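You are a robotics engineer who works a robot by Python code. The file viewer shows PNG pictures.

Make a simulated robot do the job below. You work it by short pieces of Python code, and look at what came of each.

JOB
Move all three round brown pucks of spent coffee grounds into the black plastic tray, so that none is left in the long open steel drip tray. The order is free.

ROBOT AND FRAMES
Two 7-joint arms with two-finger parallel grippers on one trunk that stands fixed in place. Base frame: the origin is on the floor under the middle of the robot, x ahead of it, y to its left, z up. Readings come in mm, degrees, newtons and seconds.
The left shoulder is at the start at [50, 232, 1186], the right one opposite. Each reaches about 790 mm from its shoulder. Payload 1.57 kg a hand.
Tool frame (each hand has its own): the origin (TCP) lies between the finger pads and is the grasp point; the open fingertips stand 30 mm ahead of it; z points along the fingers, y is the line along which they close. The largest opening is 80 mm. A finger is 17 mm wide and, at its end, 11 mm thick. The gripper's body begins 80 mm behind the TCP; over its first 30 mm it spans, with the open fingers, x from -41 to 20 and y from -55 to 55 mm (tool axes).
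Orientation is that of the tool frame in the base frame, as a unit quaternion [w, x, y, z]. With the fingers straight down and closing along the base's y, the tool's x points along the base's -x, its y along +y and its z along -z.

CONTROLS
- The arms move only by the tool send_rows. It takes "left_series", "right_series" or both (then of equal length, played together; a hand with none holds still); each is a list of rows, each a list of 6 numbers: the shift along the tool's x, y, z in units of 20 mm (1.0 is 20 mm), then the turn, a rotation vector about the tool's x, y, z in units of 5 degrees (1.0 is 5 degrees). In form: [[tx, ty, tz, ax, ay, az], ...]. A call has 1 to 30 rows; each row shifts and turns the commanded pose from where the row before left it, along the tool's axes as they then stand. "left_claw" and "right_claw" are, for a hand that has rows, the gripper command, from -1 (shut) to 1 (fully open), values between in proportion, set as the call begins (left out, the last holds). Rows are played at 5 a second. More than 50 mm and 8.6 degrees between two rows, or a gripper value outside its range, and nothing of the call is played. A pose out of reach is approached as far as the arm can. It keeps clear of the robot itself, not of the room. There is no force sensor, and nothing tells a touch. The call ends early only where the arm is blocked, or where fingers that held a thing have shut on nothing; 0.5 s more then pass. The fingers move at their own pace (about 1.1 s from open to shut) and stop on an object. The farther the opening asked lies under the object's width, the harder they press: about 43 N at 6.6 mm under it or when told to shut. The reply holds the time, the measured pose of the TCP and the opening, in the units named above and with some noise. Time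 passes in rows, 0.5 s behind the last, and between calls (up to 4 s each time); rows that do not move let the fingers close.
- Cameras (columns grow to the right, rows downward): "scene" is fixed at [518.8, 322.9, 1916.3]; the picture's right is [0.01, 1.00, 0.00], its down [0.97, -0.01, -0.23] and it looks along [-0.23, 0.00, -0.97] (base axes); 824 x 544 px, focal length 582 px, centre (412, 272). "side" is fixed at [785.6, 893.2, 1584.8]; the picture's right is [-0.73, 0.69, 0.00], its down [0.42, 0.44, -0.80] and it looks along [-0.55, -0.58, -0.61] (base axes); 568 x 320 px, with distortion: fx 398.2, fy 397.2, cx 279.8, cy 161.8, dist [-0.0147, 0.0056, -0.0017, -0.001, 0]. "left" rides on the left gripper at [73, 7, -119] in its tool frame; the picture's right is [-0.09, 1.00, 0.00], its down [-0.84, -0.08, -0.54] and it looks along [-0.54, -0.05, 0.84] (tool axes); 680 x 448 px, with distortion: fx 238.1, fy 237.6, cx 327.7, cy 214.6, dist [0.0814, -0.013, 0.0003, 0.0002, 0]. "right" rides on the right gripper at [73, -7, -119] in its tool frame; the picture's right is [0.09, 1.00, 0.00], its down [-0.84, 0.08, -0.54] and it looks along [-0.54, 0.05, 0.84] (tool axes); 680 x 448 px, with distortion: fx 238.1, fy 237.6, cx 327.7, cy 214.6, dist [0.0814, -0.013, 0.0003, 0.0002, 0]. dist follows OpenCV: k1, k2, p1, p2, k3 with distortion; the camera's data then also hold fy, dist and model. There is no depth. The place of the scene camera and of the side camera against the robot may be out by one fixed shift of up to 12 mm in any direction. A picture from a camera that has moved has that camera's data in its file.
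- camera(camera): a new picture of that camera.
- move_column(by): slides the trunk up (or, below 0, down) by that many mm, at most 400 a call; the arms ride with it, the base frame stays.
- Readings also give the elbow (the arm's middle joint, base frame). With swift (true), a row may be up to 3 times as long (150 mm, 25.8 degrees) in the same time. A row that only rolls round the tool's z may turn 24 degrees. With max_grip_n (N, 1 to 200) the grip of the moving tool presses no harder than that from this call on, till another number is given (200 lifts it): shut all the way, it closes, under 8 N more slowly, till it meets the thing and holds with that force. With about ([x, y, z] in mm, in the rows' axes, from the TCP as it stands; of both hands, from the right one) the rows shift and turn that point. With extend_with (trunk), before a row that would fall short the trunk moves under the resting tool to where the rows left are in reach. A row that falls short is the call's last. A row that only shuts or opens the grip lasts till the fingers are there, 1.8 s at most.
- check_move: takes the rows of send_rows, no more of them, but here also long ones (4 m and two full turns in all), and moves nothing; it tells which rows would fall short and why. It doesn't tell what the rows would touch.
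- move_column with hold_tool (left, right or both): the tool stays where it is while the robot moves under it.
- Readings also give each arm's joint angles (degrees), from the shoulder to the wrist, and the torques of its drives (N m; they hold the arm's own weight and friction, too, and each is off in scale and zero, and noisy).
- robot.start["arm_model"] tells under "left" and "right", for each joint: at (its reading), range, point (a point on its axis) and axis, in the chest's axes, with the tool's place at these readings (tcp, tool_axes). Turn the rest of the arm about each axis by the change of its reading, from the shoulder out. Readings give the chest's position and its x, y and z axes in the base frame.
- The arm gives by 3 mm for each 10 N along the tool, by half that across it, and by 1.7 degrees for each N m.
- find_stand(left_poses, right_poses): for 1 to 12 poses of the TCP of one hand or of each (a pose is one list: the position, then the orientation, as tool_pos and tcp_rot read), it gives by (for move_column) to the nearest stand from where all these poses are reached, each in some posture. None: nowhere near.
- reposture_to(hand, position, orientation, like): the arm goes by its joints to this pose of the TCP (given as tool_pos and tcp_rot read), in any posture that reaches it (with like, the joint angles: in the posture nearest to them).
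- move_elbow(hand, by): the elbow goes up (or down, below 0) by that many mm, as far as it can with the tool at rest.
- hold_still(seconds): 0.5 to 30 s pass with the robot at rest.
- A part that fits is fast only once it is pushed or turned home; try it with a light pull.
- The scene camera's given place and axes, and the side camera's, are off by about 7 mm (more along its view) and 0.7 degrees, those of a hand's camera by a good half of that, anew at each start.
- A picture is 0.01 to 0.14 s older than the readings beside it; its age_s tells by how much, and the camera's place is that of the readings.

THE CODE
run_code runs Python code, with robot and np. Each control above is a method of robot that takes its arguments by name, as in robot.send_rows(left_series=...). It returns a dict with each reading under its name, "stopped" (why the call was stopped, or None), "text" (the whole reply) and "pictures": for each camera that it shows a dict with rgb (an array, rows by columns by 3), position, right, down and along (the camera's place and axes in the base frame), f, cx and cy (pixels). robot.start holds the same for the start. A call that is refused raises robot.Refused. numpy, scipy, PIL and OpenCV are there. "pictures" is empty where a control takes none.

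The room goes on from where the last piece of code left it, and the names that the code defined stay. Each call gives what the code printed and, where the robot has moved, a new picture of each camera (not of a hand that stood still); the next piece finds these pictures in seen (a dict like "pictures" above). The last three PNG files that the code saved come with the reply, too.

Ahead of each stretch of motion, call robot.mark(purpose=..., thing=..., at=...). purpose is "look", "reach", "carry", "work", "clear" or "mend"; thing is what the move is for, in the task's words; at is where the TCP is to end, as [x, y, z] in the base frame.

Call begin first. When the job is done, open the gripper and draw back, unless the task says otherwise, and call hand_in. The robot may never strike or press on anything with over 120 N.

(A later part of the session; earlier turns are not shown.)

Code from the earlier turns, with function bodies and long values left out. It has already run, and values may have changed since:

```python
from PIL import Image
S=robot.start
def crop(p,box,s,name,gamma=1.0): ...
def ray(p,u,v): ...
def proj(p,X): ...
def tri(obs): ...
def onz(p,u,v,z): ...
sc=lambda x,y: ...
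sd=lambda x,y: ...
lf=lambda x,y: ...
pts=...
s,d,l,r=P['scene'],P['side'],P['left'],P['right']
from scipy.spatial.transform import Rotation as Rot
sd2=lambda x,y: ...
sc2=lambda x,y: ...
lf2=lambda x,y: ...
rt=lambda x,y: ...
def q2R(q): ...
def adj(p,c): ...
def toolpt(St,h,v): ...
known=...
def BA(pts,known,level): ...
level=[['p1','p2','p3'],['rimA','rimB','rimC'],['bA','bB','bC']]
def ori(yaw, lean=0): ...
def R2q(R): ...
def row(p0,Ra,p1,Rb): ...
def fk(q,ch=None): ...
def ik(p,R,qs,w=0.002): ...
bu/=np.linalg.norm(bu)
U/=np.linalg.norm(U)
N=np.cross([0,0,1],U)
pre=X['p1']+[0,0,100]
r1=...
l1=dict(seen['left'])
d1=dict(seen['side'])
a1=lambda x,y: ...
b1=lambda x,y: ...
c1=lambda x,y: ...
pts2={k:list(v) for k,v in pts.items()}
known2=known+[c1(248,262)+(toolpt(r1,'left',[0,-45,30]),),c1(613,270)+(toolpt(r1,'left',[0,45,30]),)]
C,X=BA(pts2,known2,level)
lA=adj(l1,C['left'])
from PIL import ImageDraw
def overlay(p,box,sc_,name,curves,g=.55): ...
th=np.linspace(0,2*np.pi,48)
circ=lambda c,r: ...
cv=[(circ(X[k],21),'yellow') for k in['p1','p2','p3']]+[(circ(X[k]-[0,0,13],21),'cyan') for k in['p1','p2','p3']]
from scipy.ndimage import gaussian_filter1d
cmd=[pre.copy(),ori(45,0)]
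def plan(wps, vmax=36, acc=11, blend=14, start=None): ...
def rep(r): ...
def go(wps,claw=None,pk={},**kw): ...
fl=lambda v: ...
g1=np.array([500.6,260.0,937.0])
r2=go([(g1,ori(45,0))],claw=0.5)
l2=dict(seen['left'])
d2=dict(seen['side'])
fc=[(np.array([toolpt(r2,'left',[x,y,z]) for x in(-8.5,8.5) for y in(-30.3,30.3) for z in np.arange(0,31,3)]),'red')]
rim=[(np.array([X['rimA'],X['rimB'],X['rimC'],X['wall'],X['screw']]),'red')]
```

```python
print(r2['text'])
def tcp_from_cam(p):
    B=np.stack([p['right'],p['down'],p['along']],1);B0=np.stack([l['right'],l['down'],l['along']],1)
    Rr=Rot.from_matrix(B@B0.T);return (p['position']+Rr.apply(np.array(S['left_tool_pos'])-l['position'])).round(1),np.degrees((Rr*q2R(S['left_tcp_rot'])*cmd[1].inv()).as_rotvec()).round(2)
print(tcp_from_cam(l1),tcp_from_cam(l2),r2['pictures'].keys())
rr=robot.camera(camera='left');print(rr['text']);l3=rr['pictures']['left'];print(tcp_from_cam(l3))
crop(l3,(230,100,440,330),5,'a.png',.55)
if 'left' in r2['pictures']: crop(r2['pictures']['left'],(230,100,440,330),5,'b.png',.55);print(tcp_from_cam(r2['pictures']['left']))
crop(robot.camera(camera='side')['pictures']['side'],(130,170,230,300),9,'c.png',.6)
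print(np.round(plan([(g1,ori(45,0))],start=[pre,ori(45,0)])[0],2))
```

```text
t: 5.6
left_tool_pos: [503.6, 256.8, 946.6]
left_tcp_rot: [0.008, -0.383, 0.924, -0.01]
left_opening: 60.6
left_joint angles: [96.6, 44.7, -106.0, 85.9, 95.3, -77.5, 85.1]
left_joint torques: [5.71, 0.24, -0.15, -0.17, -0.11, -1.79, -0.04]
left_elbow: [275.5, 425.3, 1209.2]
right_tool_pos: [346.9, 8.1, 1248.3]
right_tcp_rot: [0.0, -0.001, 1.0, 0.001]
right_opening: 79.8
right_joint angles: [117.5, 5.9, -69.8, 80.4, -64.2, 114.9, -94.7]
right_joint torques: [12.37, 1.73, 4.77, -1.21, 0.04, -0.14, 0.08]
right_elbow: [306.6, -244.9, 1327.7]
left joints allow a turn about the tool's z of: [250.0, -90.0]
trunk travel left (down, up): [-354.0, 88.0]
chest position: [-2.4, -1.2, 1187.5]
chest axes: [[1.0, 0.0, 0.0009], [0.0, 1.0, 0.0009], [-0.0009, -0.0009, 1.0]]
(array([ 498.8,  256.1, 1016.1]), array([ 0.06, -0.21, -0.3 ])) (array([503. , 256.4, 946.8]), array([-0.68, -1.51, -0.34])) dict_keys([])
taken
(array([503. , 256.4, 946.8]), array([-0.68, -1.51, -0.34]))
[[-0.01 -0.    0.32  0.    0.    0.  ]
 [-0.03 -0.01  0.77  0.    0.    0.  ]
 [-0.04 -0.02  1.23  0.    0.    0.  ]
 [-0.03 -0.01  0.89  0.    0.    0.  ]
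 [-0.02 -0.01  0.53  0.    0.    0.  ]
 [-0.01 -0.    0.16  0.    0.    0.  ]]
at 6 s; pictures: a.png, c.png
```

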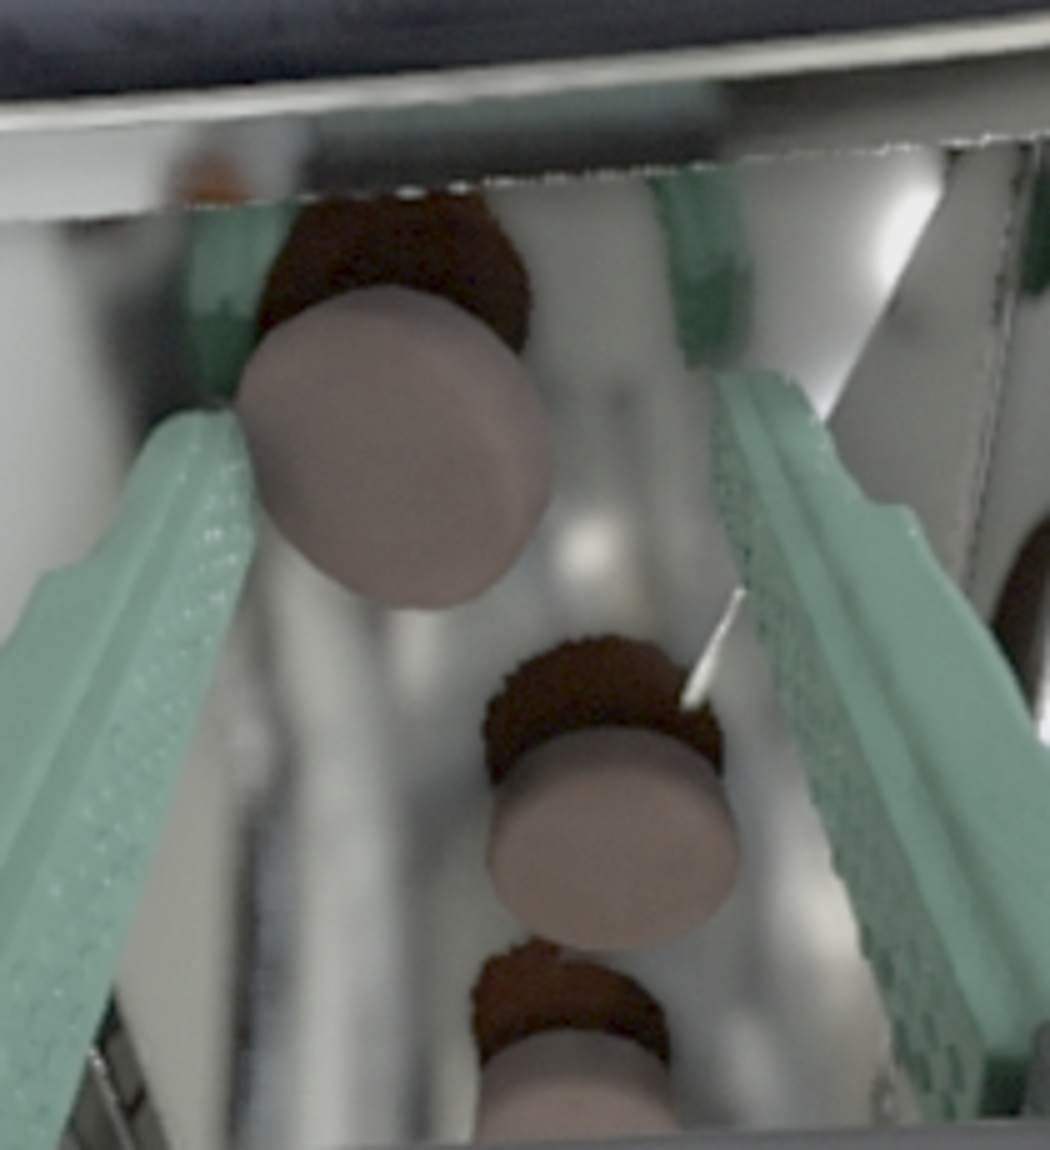

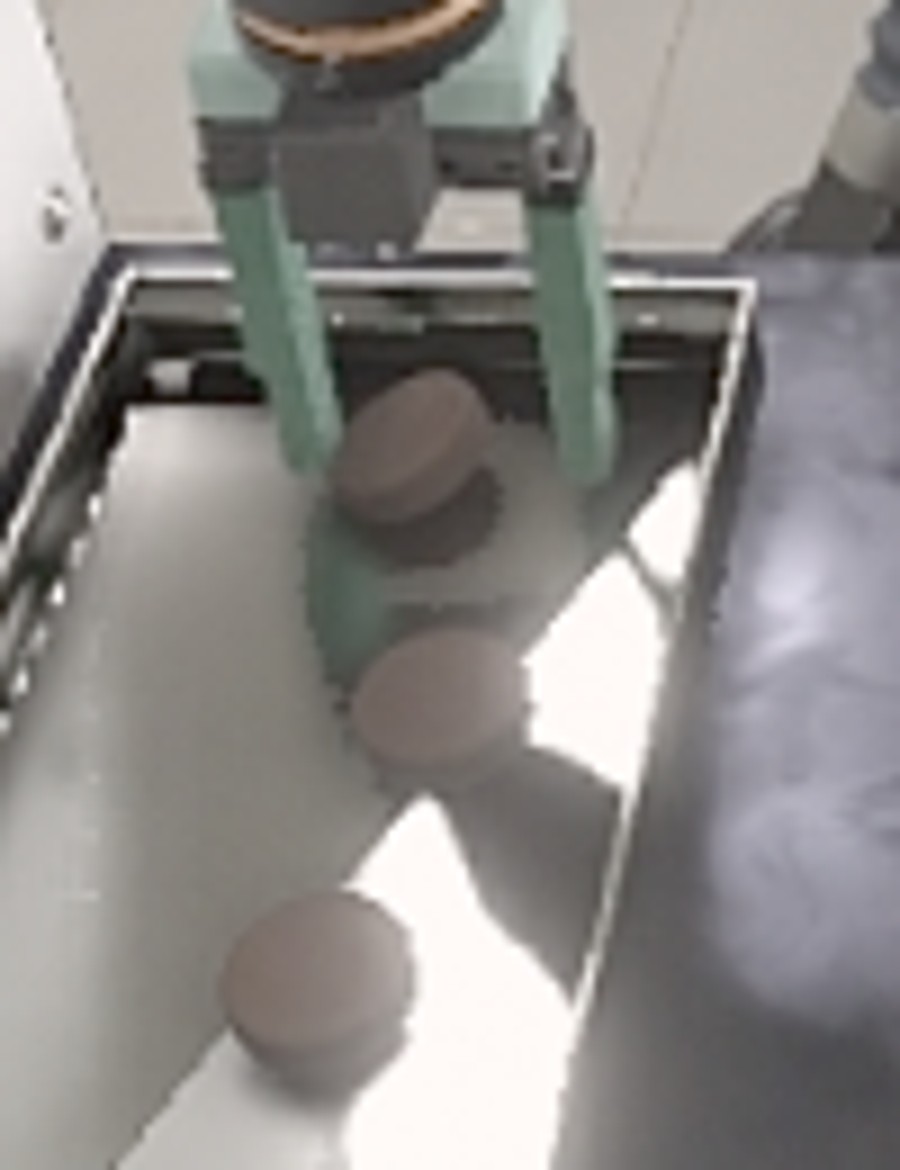

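```python
m1=g1-N*4+[0,0,16]
robot.mark(purpose='mend',thing='first puck, pinned at its edge by a finger',at=fl(m1))
r3=go([(m1,ori(45,0))],pk=dict(vmax=5,acc=4))
l3=robot.camera(camera='left')['pictures']['left'];l3['name']='left';print(tcp_from_cam(l3))
fc=[(np.array([toolpt(r3,'left',[x,y,z]) for x in(-8.5,8.5) for y in(-30.3,30.3) for z in np.arange(0,31,3)]),'red')]
overlay(l3,(230,100,440,330),5,'a.png',cv[:3]+fc)
overlay(adj(robot.camera(camera='side')['pictures']['side'],C['side']),(130,170,230,300),9,'c.png',cv[:3]+fc+rim)
```

```text
t 6.9 stopped None pos [503.2, 256.5, 952.8] cmd [503.4 257.2 953. ] rot err [ 0.15 -0.06  0.18] open 59.8
  q [97.4, 43.7, -105.7, 85.0, 96.2, -80.0, 85.1] tq [14.63, -0.95, 5.95, -0.21, 0.07, -0.07, 0.03] elbow [272.8, 422.4, 1209.5] chest [0.3, 0.5, 1187.6]
(array([503.9, 255.9, 953.6]), array([ 0.13, -0.3 , -0.01]))
at 7 s; pictures: scene, left, side, a.png, c.png
```

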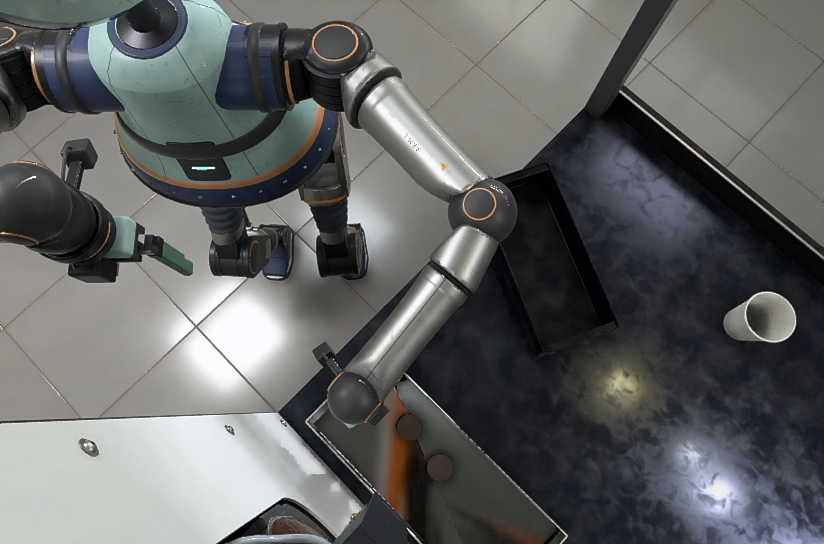

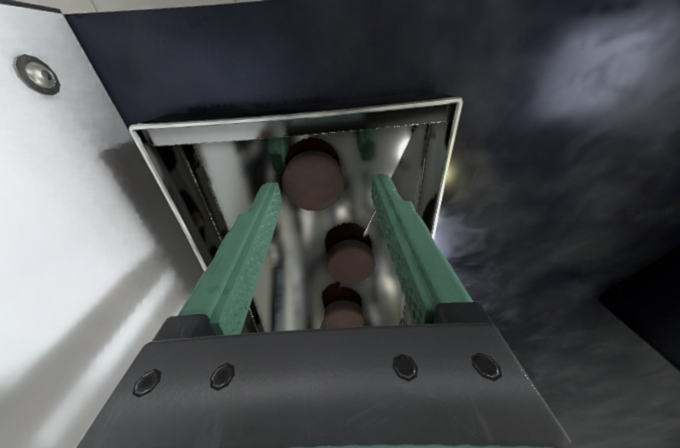

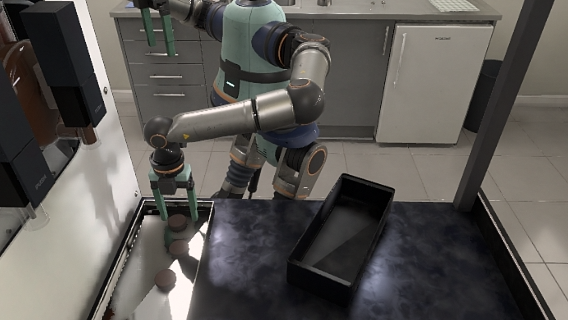

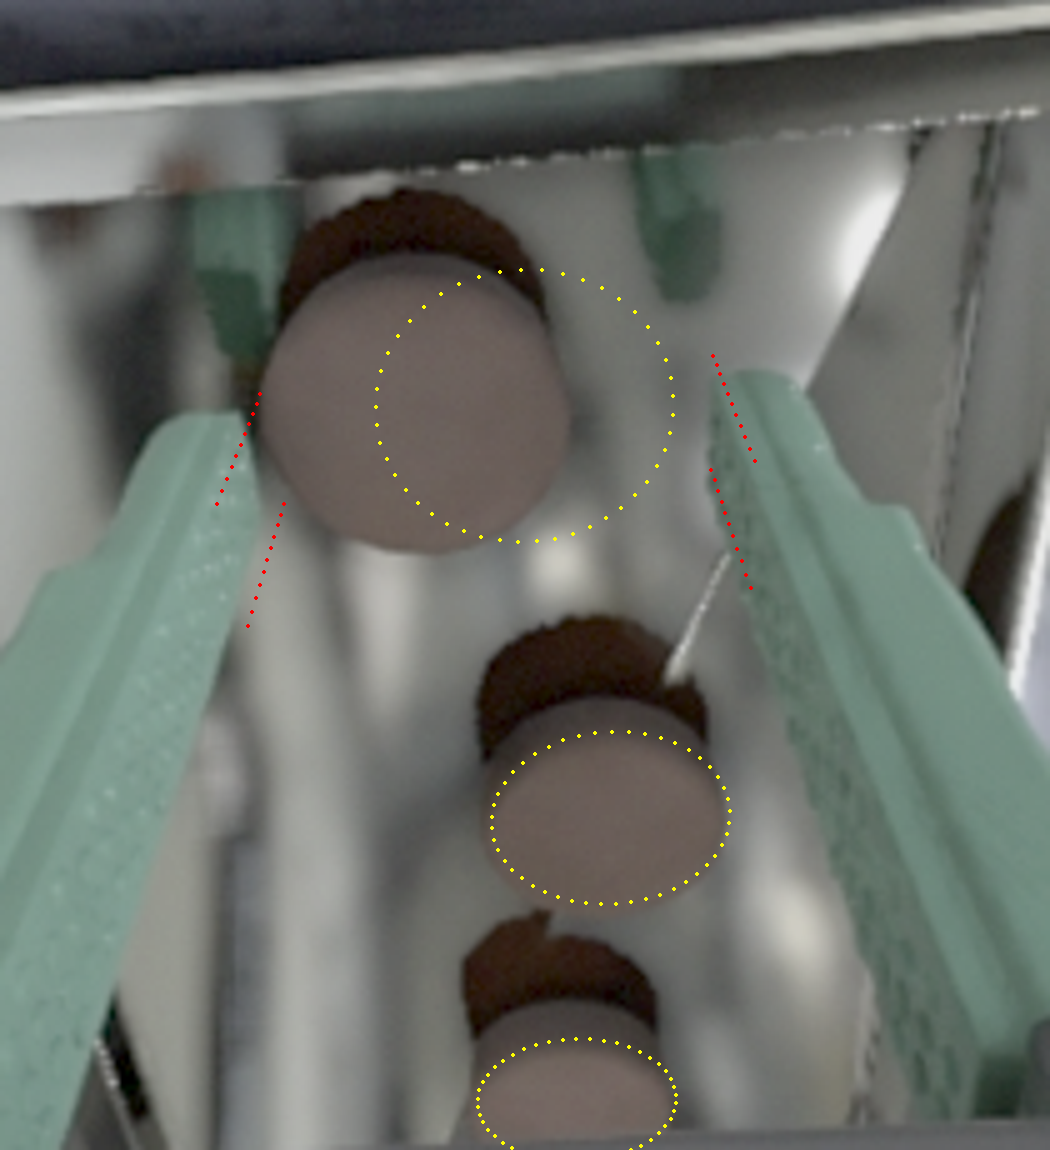

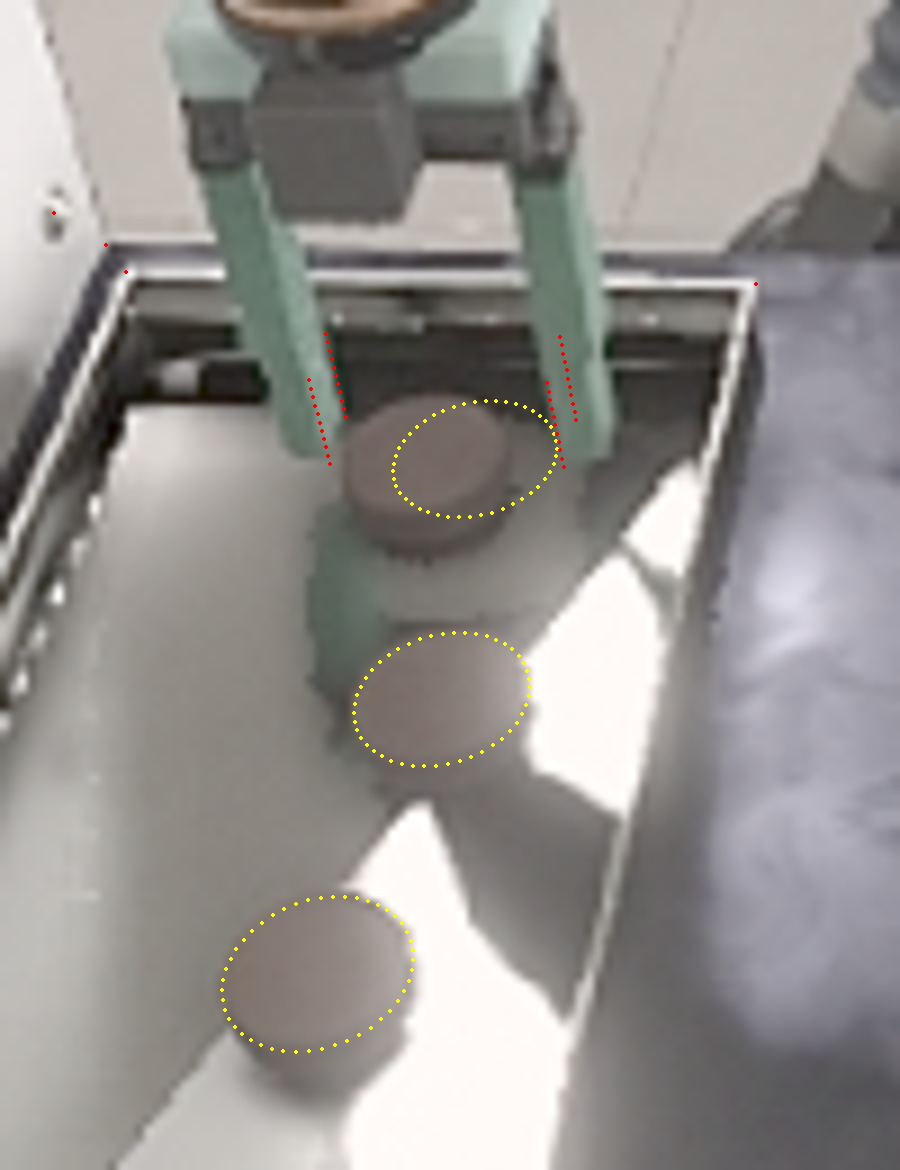

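```python
g1b=m1-N*9.5;g1b[2]=939
robot.mark(purpose='mend',thing='first puck, gripped anew',at=fl(g1b))
r4=go([(m1-N*8.5-[0,0,1.5],ori(45,0)),(g1b,ori(45,0))],claw=0.8,pk=dict(vmax=5,acc=5,blend=2))
ok=abs(r4['left_tool_pos'][2]-939)<1.5 and r4['left_joint torques'][0]>10
print(ok)
if ok:
    r5=robot.send_rows(left_series=[[0]*6],left_claw=-1,max_grip_n=8);rep(r5)
    crop(robot.camera(camera='left')['pictures']['left'],(230,100,440,330),5,'a.png',.55)
    crop(robot.camera(camera='side')['pictures']['side'],(130,170,230,300),9,'c.png',.6)
```

```text
t 8.3 stopped None pos [511.7, 250.0, 939.3] cmd [510.1 250.4 939. ] rot err [ 0.26 -0.02  0.18] open 72.1
  q [95.4, 41.6, -105.7, 82.4, 95.5, -78.6, 84.8] tq [13.99, -0.88, 5.71, -0.52, -0.06, 0.15, 0.02] elbow [281.1, 411.4, 1203.9] chest [0.3, 0.5, 1187.6]
True
t 10.9 stopped None pos [511.7, 250.0, 939.2] cmd [510.1 250.4 939. ] rot err [ 0.15 -0.06  0.18] open 42.3
  q [95.4, 41.6, -105.7, 82.4, 95.5, -78.6, 84.8] tq [14.55, -0.72, 5.78, -0.35, 0.03, 0.01, 0.02] elbow [281.1, 411.4, 1203.9] chest [0.3, 0.5, 1187.6]
at 11 s; pictures: scene, left, side, a.png, c.png
```

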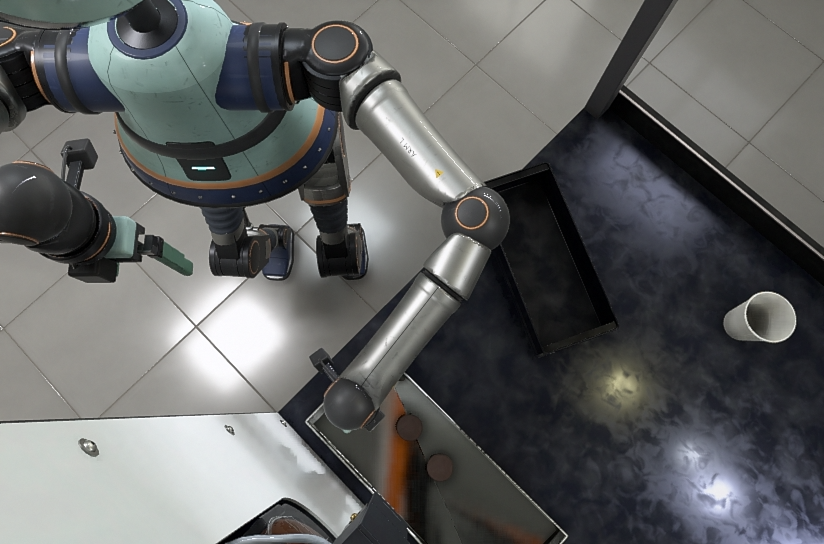

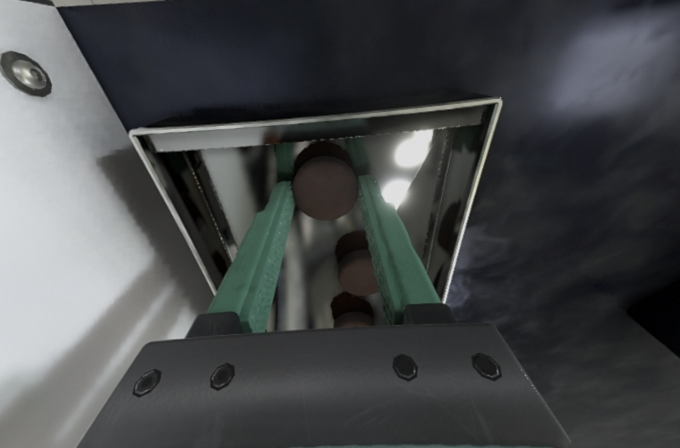

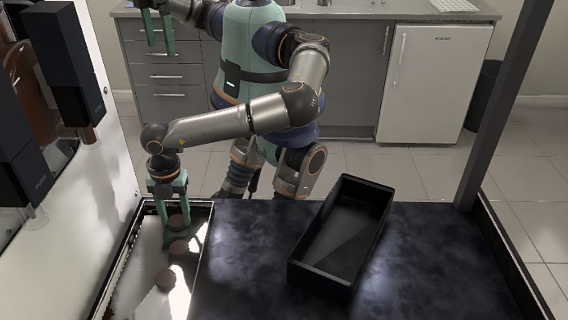

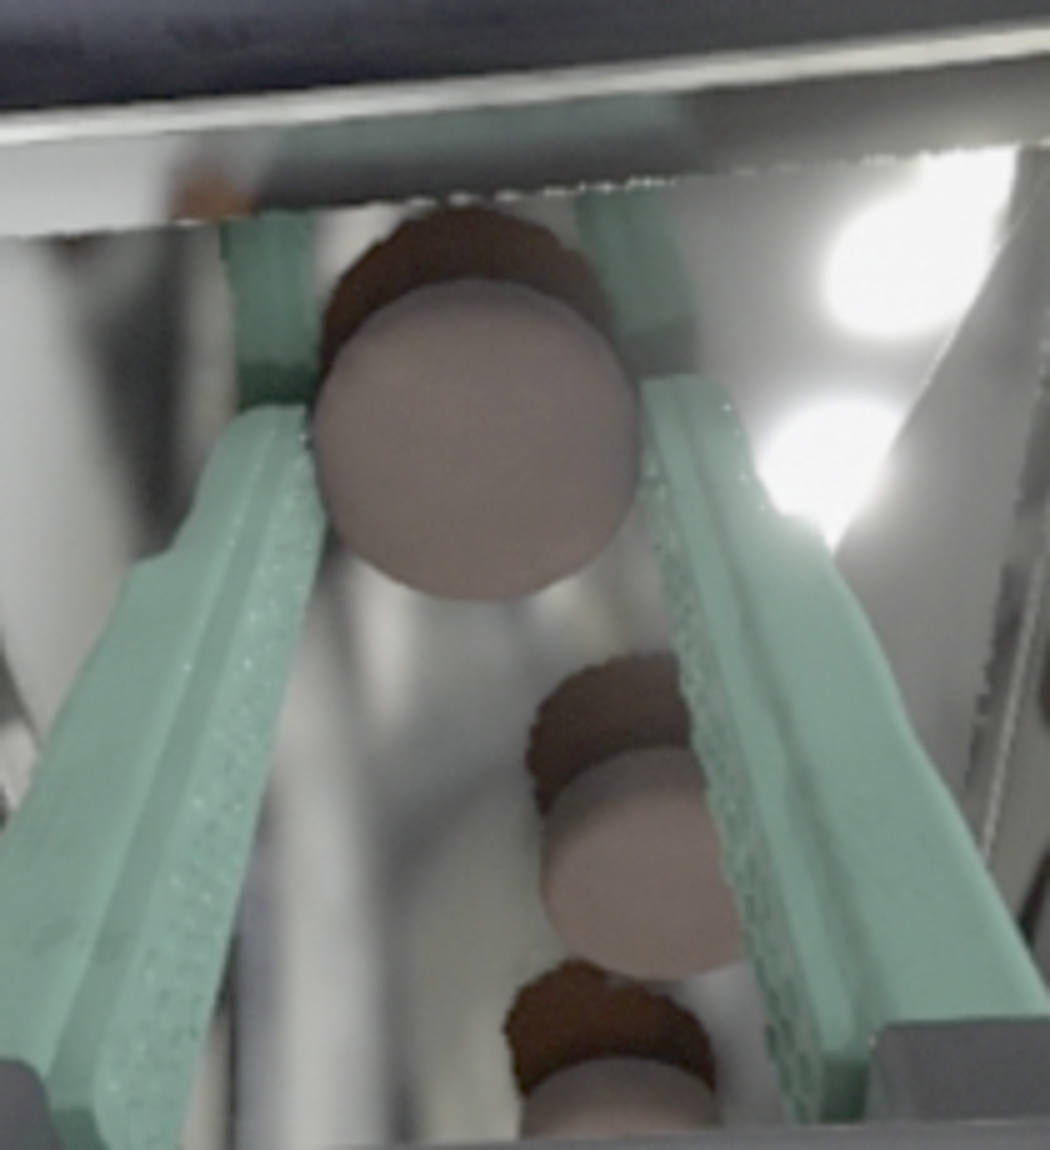

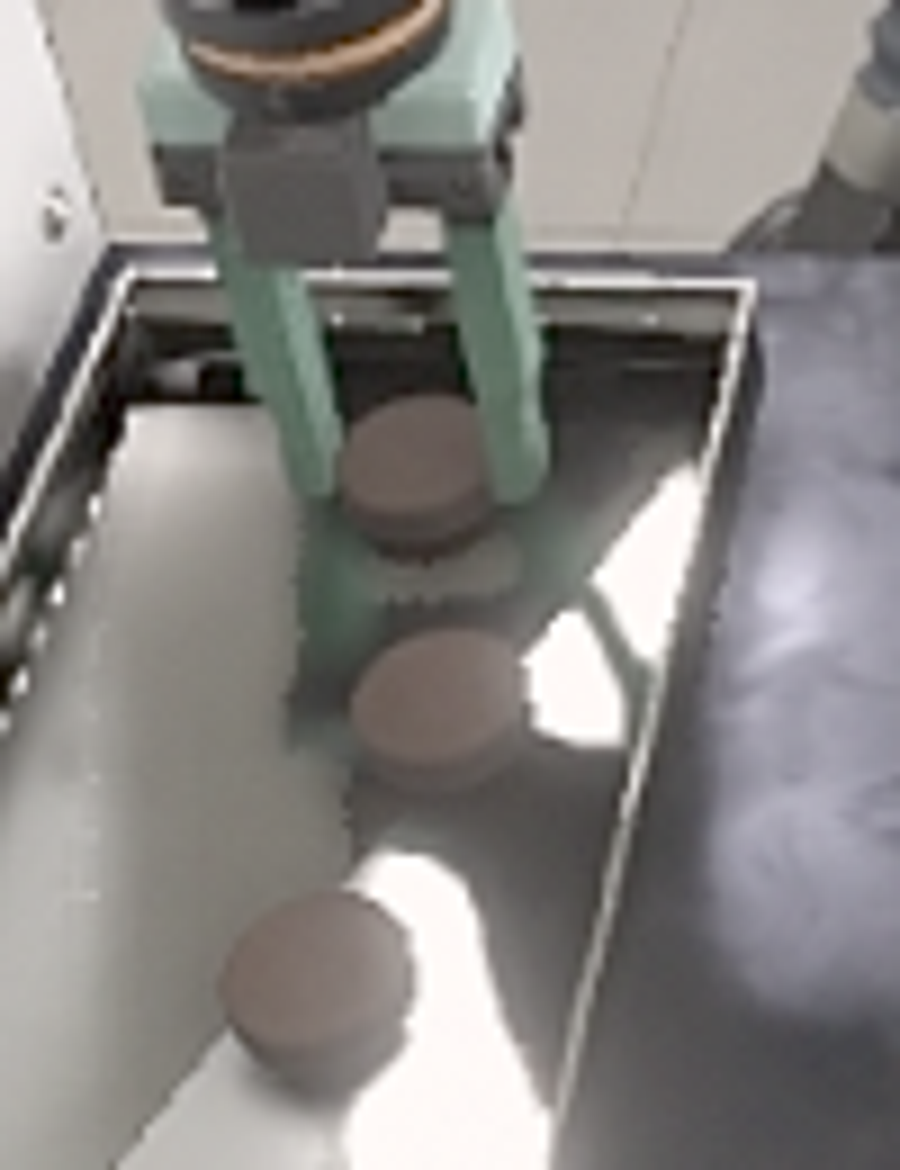

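```python
bc=(X['bA']+X['bC'])/2;bc[2]=0
def at(p,z): return np.array([p[0],p[1],z],float)
spots=[bc+bu*o for o in(-20,35,90)];print(np.round(spots))
O=ori(45,0)
wp=[(at(cmd[0],1000),O),(at(cmd[0]+(spots[0]-cmd[0])*.4,1045),O),(at(spots[0],1045),O),(at(spots[0],1000),O)]
rows,poses=plan(wp);print(len(rows))
ck=robot.check_move(left_series=rows);print(ck['text'])
if 'every row' in ck['text']:
    robot.mark(purpose='carry',thing='first puck into the black plastic tray',at=fl(at(spots[0],940)))
    r6=go(wp)
```

```text
[[250. 551.  -0.]
 [302. 568.   0.]
 [354. 586.   0.]]
18
every row is in reach
t 15.0 stopped None pos [249.4, 550.8, 998.8] cmd [ 249.6  550.6 1000. ] rot err [-0.15  0.06  0.03] open 42.3
  q [106.4, 110.4, -96.7, 107.0, 87.1, -100.0, 41.8] tq [1.22, -2.92, 5.69, 1.07, -0.04, 0.13, 0.01] elbow [-32.3, 515.0, 1161.4] chest [-0.3, 1.2, 1185.1]
at 15 s; pictures: scene, left, side
```

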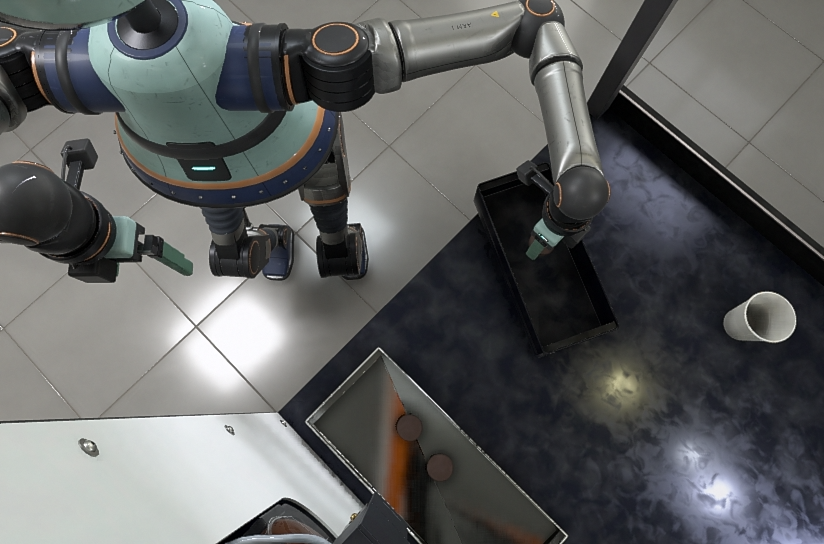

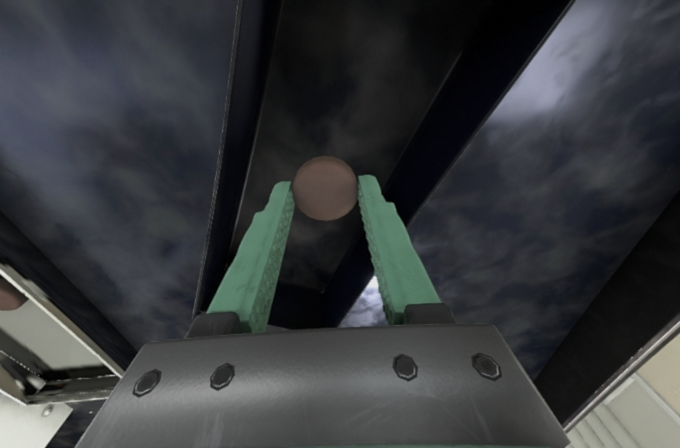

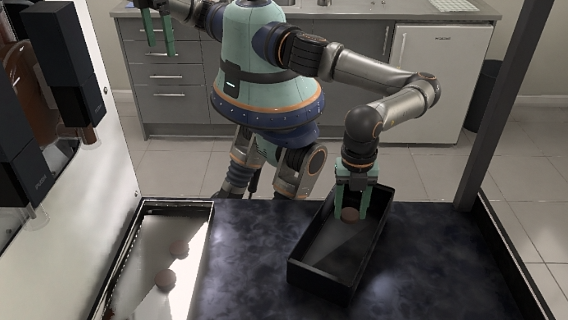

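```python
l4=dict(seen['left']);l4['rgb']=np.mean([robot.camera(camera='left')['pictures']['left']['rgb'] for i in range(6)],0)
crop(l4,(180,0,600,340),3,'a.png',.4)
print(tri([(l4,324,292),lf2(652,762)]))
bn=np.cross([0,0,1],bu)
for z in (900,905,910,915):
    print(z,[round((onz(p,u,v,z)-bc)@bn,1) for p,u,v in [(l4,282,0),(l4,231,250),(l4,495,0),(l4,386,187),lf2(652,762),lf2(622,0),(adj(s,C['scene']),)+sc2(642,775)[1:],(adj(s,C['scene']),)+sc2(412,230)[1:],(adj(d,C['side']),)+sd2(250,665)[1:],(adj(d,C['side']),)+sd2(450,330)[1:]]])
```

```text
(array([391.5, 662.5, 908.5]), [0.1, 0.1])
900 [np.float64(-65.3), np.float64(-64.5), np.float64(65.6), np.float64(66.6), np.float64(64.7), np.float64(66.4), np.float64(67.4), np.float64(68.0), np.float64(-63.1), np.float64(-63.7)]
905 [np.float64(-64.4), np.float64(-63.6), np.float64(63.5), np.float64(64.4), np.float64(62.3), np.float64(63.9), np.float64(65.6), np.float64(66.2), np.float64(-61.6), np.float64(-62.1)]
910 [np.float64(-63.5), np.float64(-62.7), np.float64(61.4), np.float64(62.3), np.float64(59.9), np.float64(61.5), np.float64(63.9), np.float64(64.5), np.float64(-60.0), np.float64(-60.5)]
915 [np.float64(-62.6), np.float64(-61.8), np.float64(59.2), np.float64(60.1), np.float64(57.5), np.float64(59.1), np.float64(62.1), np.float64(62.7), np.float64(-58.4), np.float64(-59.0)]
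at 15 s; pictures: a.png
```

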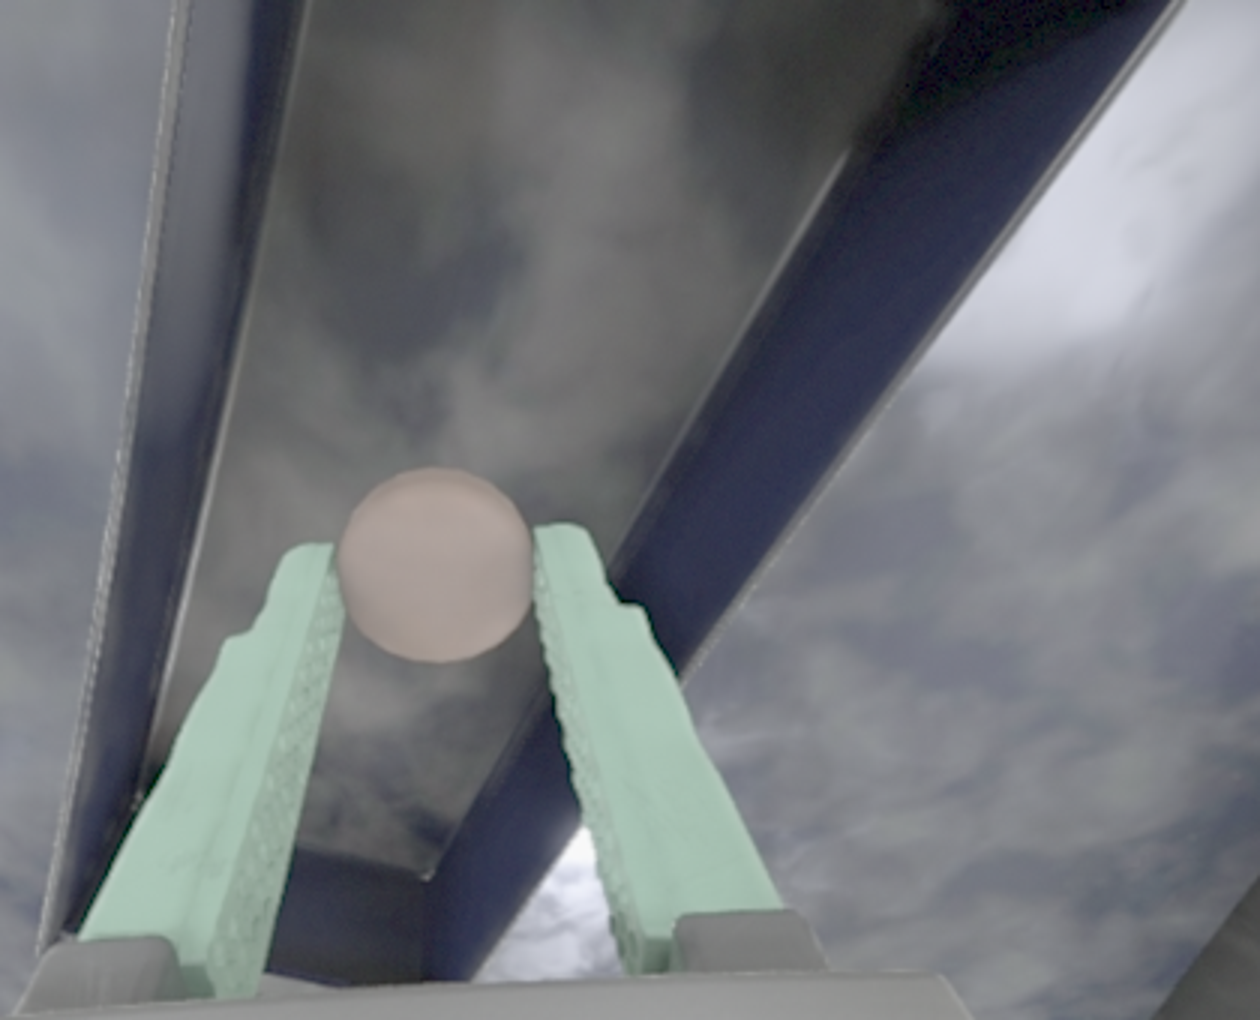

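```python
def go2(segs,claw=None,**kw):
    # several stretches, each with its own pace, played as one call
    rows=[];st=list(cmd)
    for wps,pk in segs:
        r_,po=plan(wps,start=st,**pk);rows+=r_;st=list(po[-1])
    ck=robot.check_move(left_series=rows)
    assert 'every row' in ck['text'],ck['text']
    if claw is not None: kw['left_claw']=claw
    r=robot.send_rows(left_series=rows,**kw);cmd[0],cmd[1]=st;print(len(rows),'rows');rep(r)
    assert not r['stopped'],r['text']
    return r
r7=go2([([(at(spots[0],939.5),O)],dict(vmax=16,acc=5))])
crop(robot.camera(camera='left')['pictures']['left'],(230,100,440,330),5,'a.png',.45)
```

```text
8 rows
t 16.8 stopped None pos [248.7, 551.1, 938.7] cmd [249.6 550.6 939.5] rot err [-0.15  0.06  0.03] open 42.3
  q [104.4, 111.1, -106.4, 106.8, 84.2, -88.7, 41.5] tq [1.17, -3.38, 5.89, 0.84, 0.03, 0.06, 0.05] elbow [-34.9, 513.8, 1159.0] chest [0.5, 0.6, 1185.2]
at 17 s; pictures: scene, left, side, a.png
```

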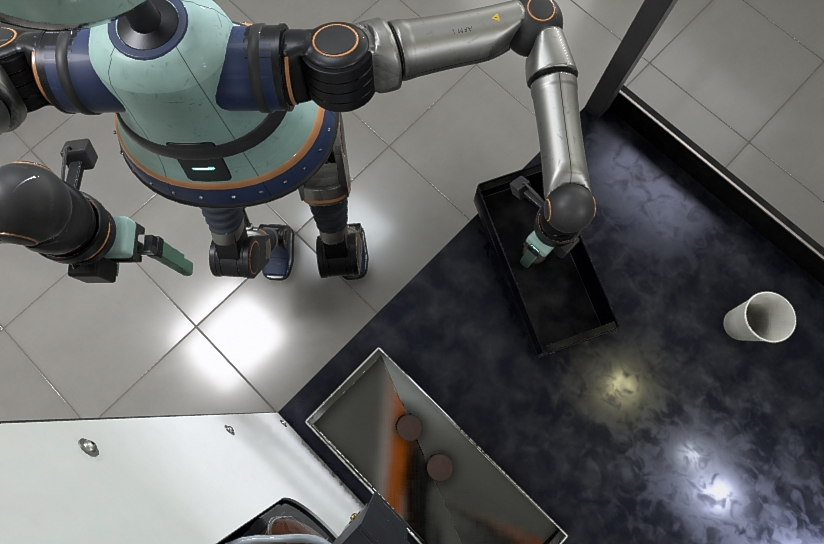

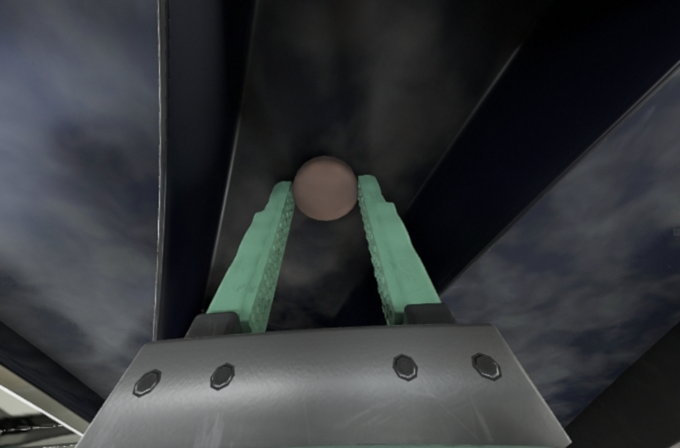

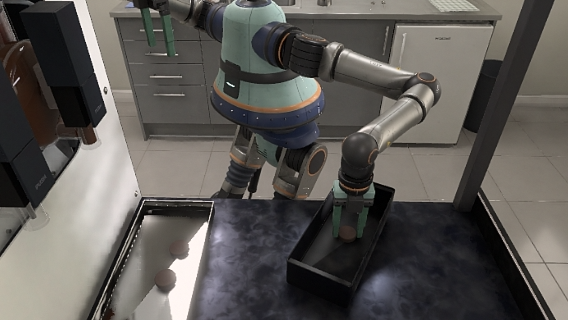

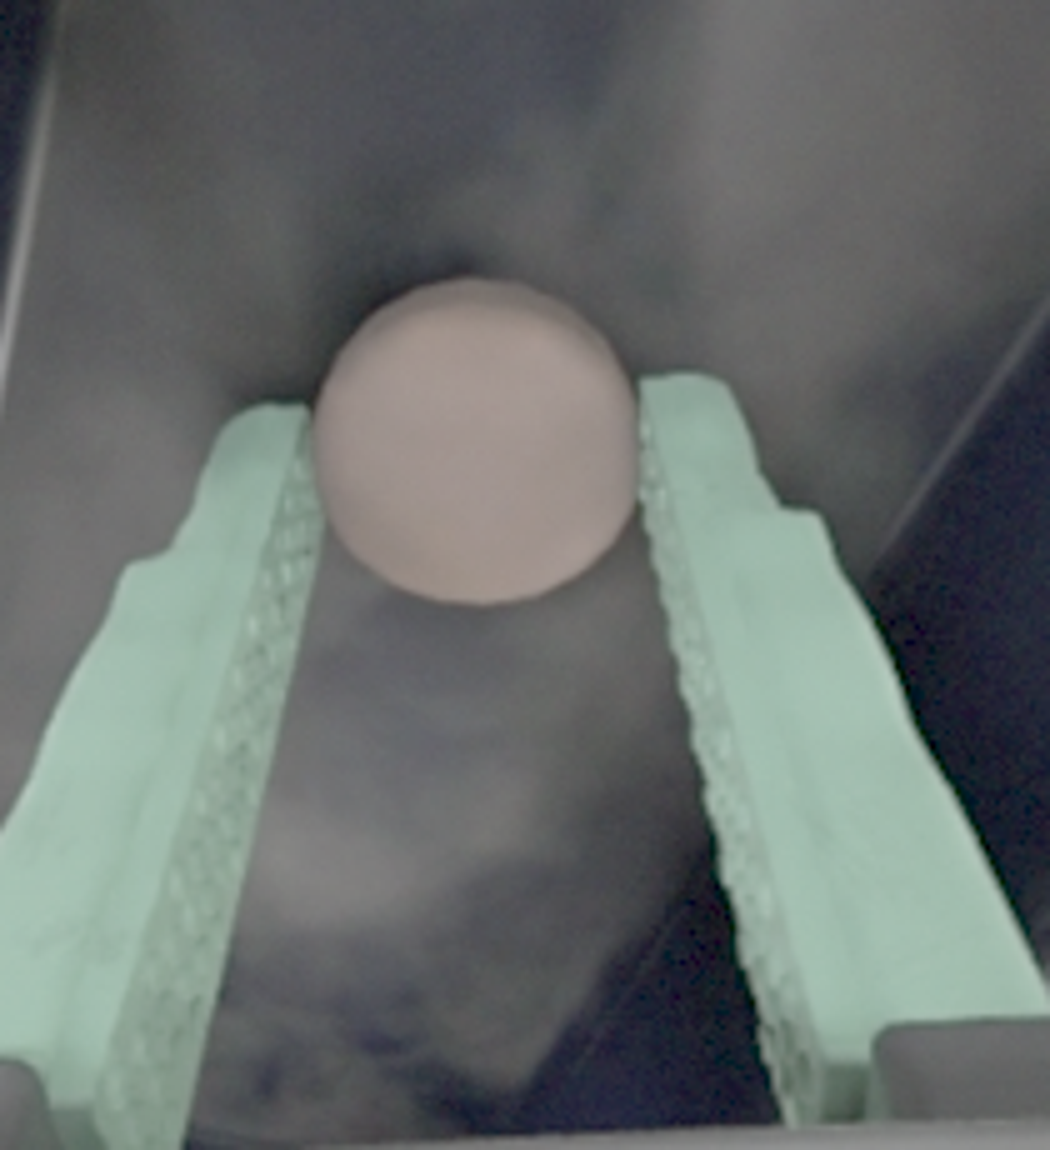

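```python
def release(name,zup=1025):
    robot.mark(purpose='clear',thing=name,at=fl(at(cmd[0],zup)))
    r=robot.send_rows(left_series=[[0]*6],left_claw=0.7);rep(r)
    crop(robot.camera(camera='left')['pictures']['left'],(230,100,440,330),5,'b.png',.45)
    assert r['left_opening']>58
    return go2([([(at(cmd[0],zup),cmd[1])],dict(vmax=20,acc=8))])
release('first puck in the black plastic tray')
g2=at(X['p2']-U*1-N*1.5,939)
robot.mark(purpose='reach',thing='second puck of coffee grounds',at=fl(g2))
r8=go2([([(at(cmd[0]+(g2-cmd[0])*.1,1040),O),(at(cmd[0]+(g2-cmd[0])*.5,1040),O),(at(g2,1005),O),(at(g2,976),O)],dict(acc=9))])
l5=robot.camera(camera='left')['pictures']['left']
fc=[(np.array([toolpt(r8,'left',[x,y,z]) for x in(-8.5,8.5) for y in(-45,-34,34,45) for z in (30,67)]),'red')]
overlay(l5,(230,100,440,330),5,'a.png',cv[1:3]+fc)
```

```text
t 17.6 stopped None pos [248.7, 551.2, 938.6] cmd [249.6 550.6 939.5] rot err [-0.11 -0.04  0.03] open 68.4
  q [104.4, 111.1, -106.4, 106.7, 84.2, -88.7, 41.5] tq [1.62, -2.81, 5.96, 1.29, 0.04, -0.02, 0.02] elbow [-34.9, 513.8, 1159.0] chest [0.5, 0.6, 1185.2]
7 rows
t 19.3 stopped None pos [249.9, 550.8, 1024.6] cmd [ 249.6  550.6 1025. ] rot err [-0.15  0.06 -0.08] open 68.4
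  q [105.7, 109.2, -91.2, 106.3, 88.9, -104.6, 42.1] tq [1.97, -2.98, 5.98, 1.26, 0.16, -0.12, 0.08] elbow [-23.2, 518.6, 1167.1] chest [0.6, 0.6, 1185.2]
16 rows
t 23.0 stopped None pos [551.4, 324.5, 977.1] cmd [550.8 322.2 976. ] rot err [-0.15  0.06  0.03] open 68.4
  q [94.3, 42.1, -97.8, 65.2, 95.0, -86.9, 67.8] tq [14.94, -1.16, 5.43, -0.54, 0.02, 0.02, 0.05] elbow [279.1, 415.3, 1200.5] chest [0.3, 0.4, 1187.5]
at 23 s; pictures: scene, left, side, b.png, a.png
```

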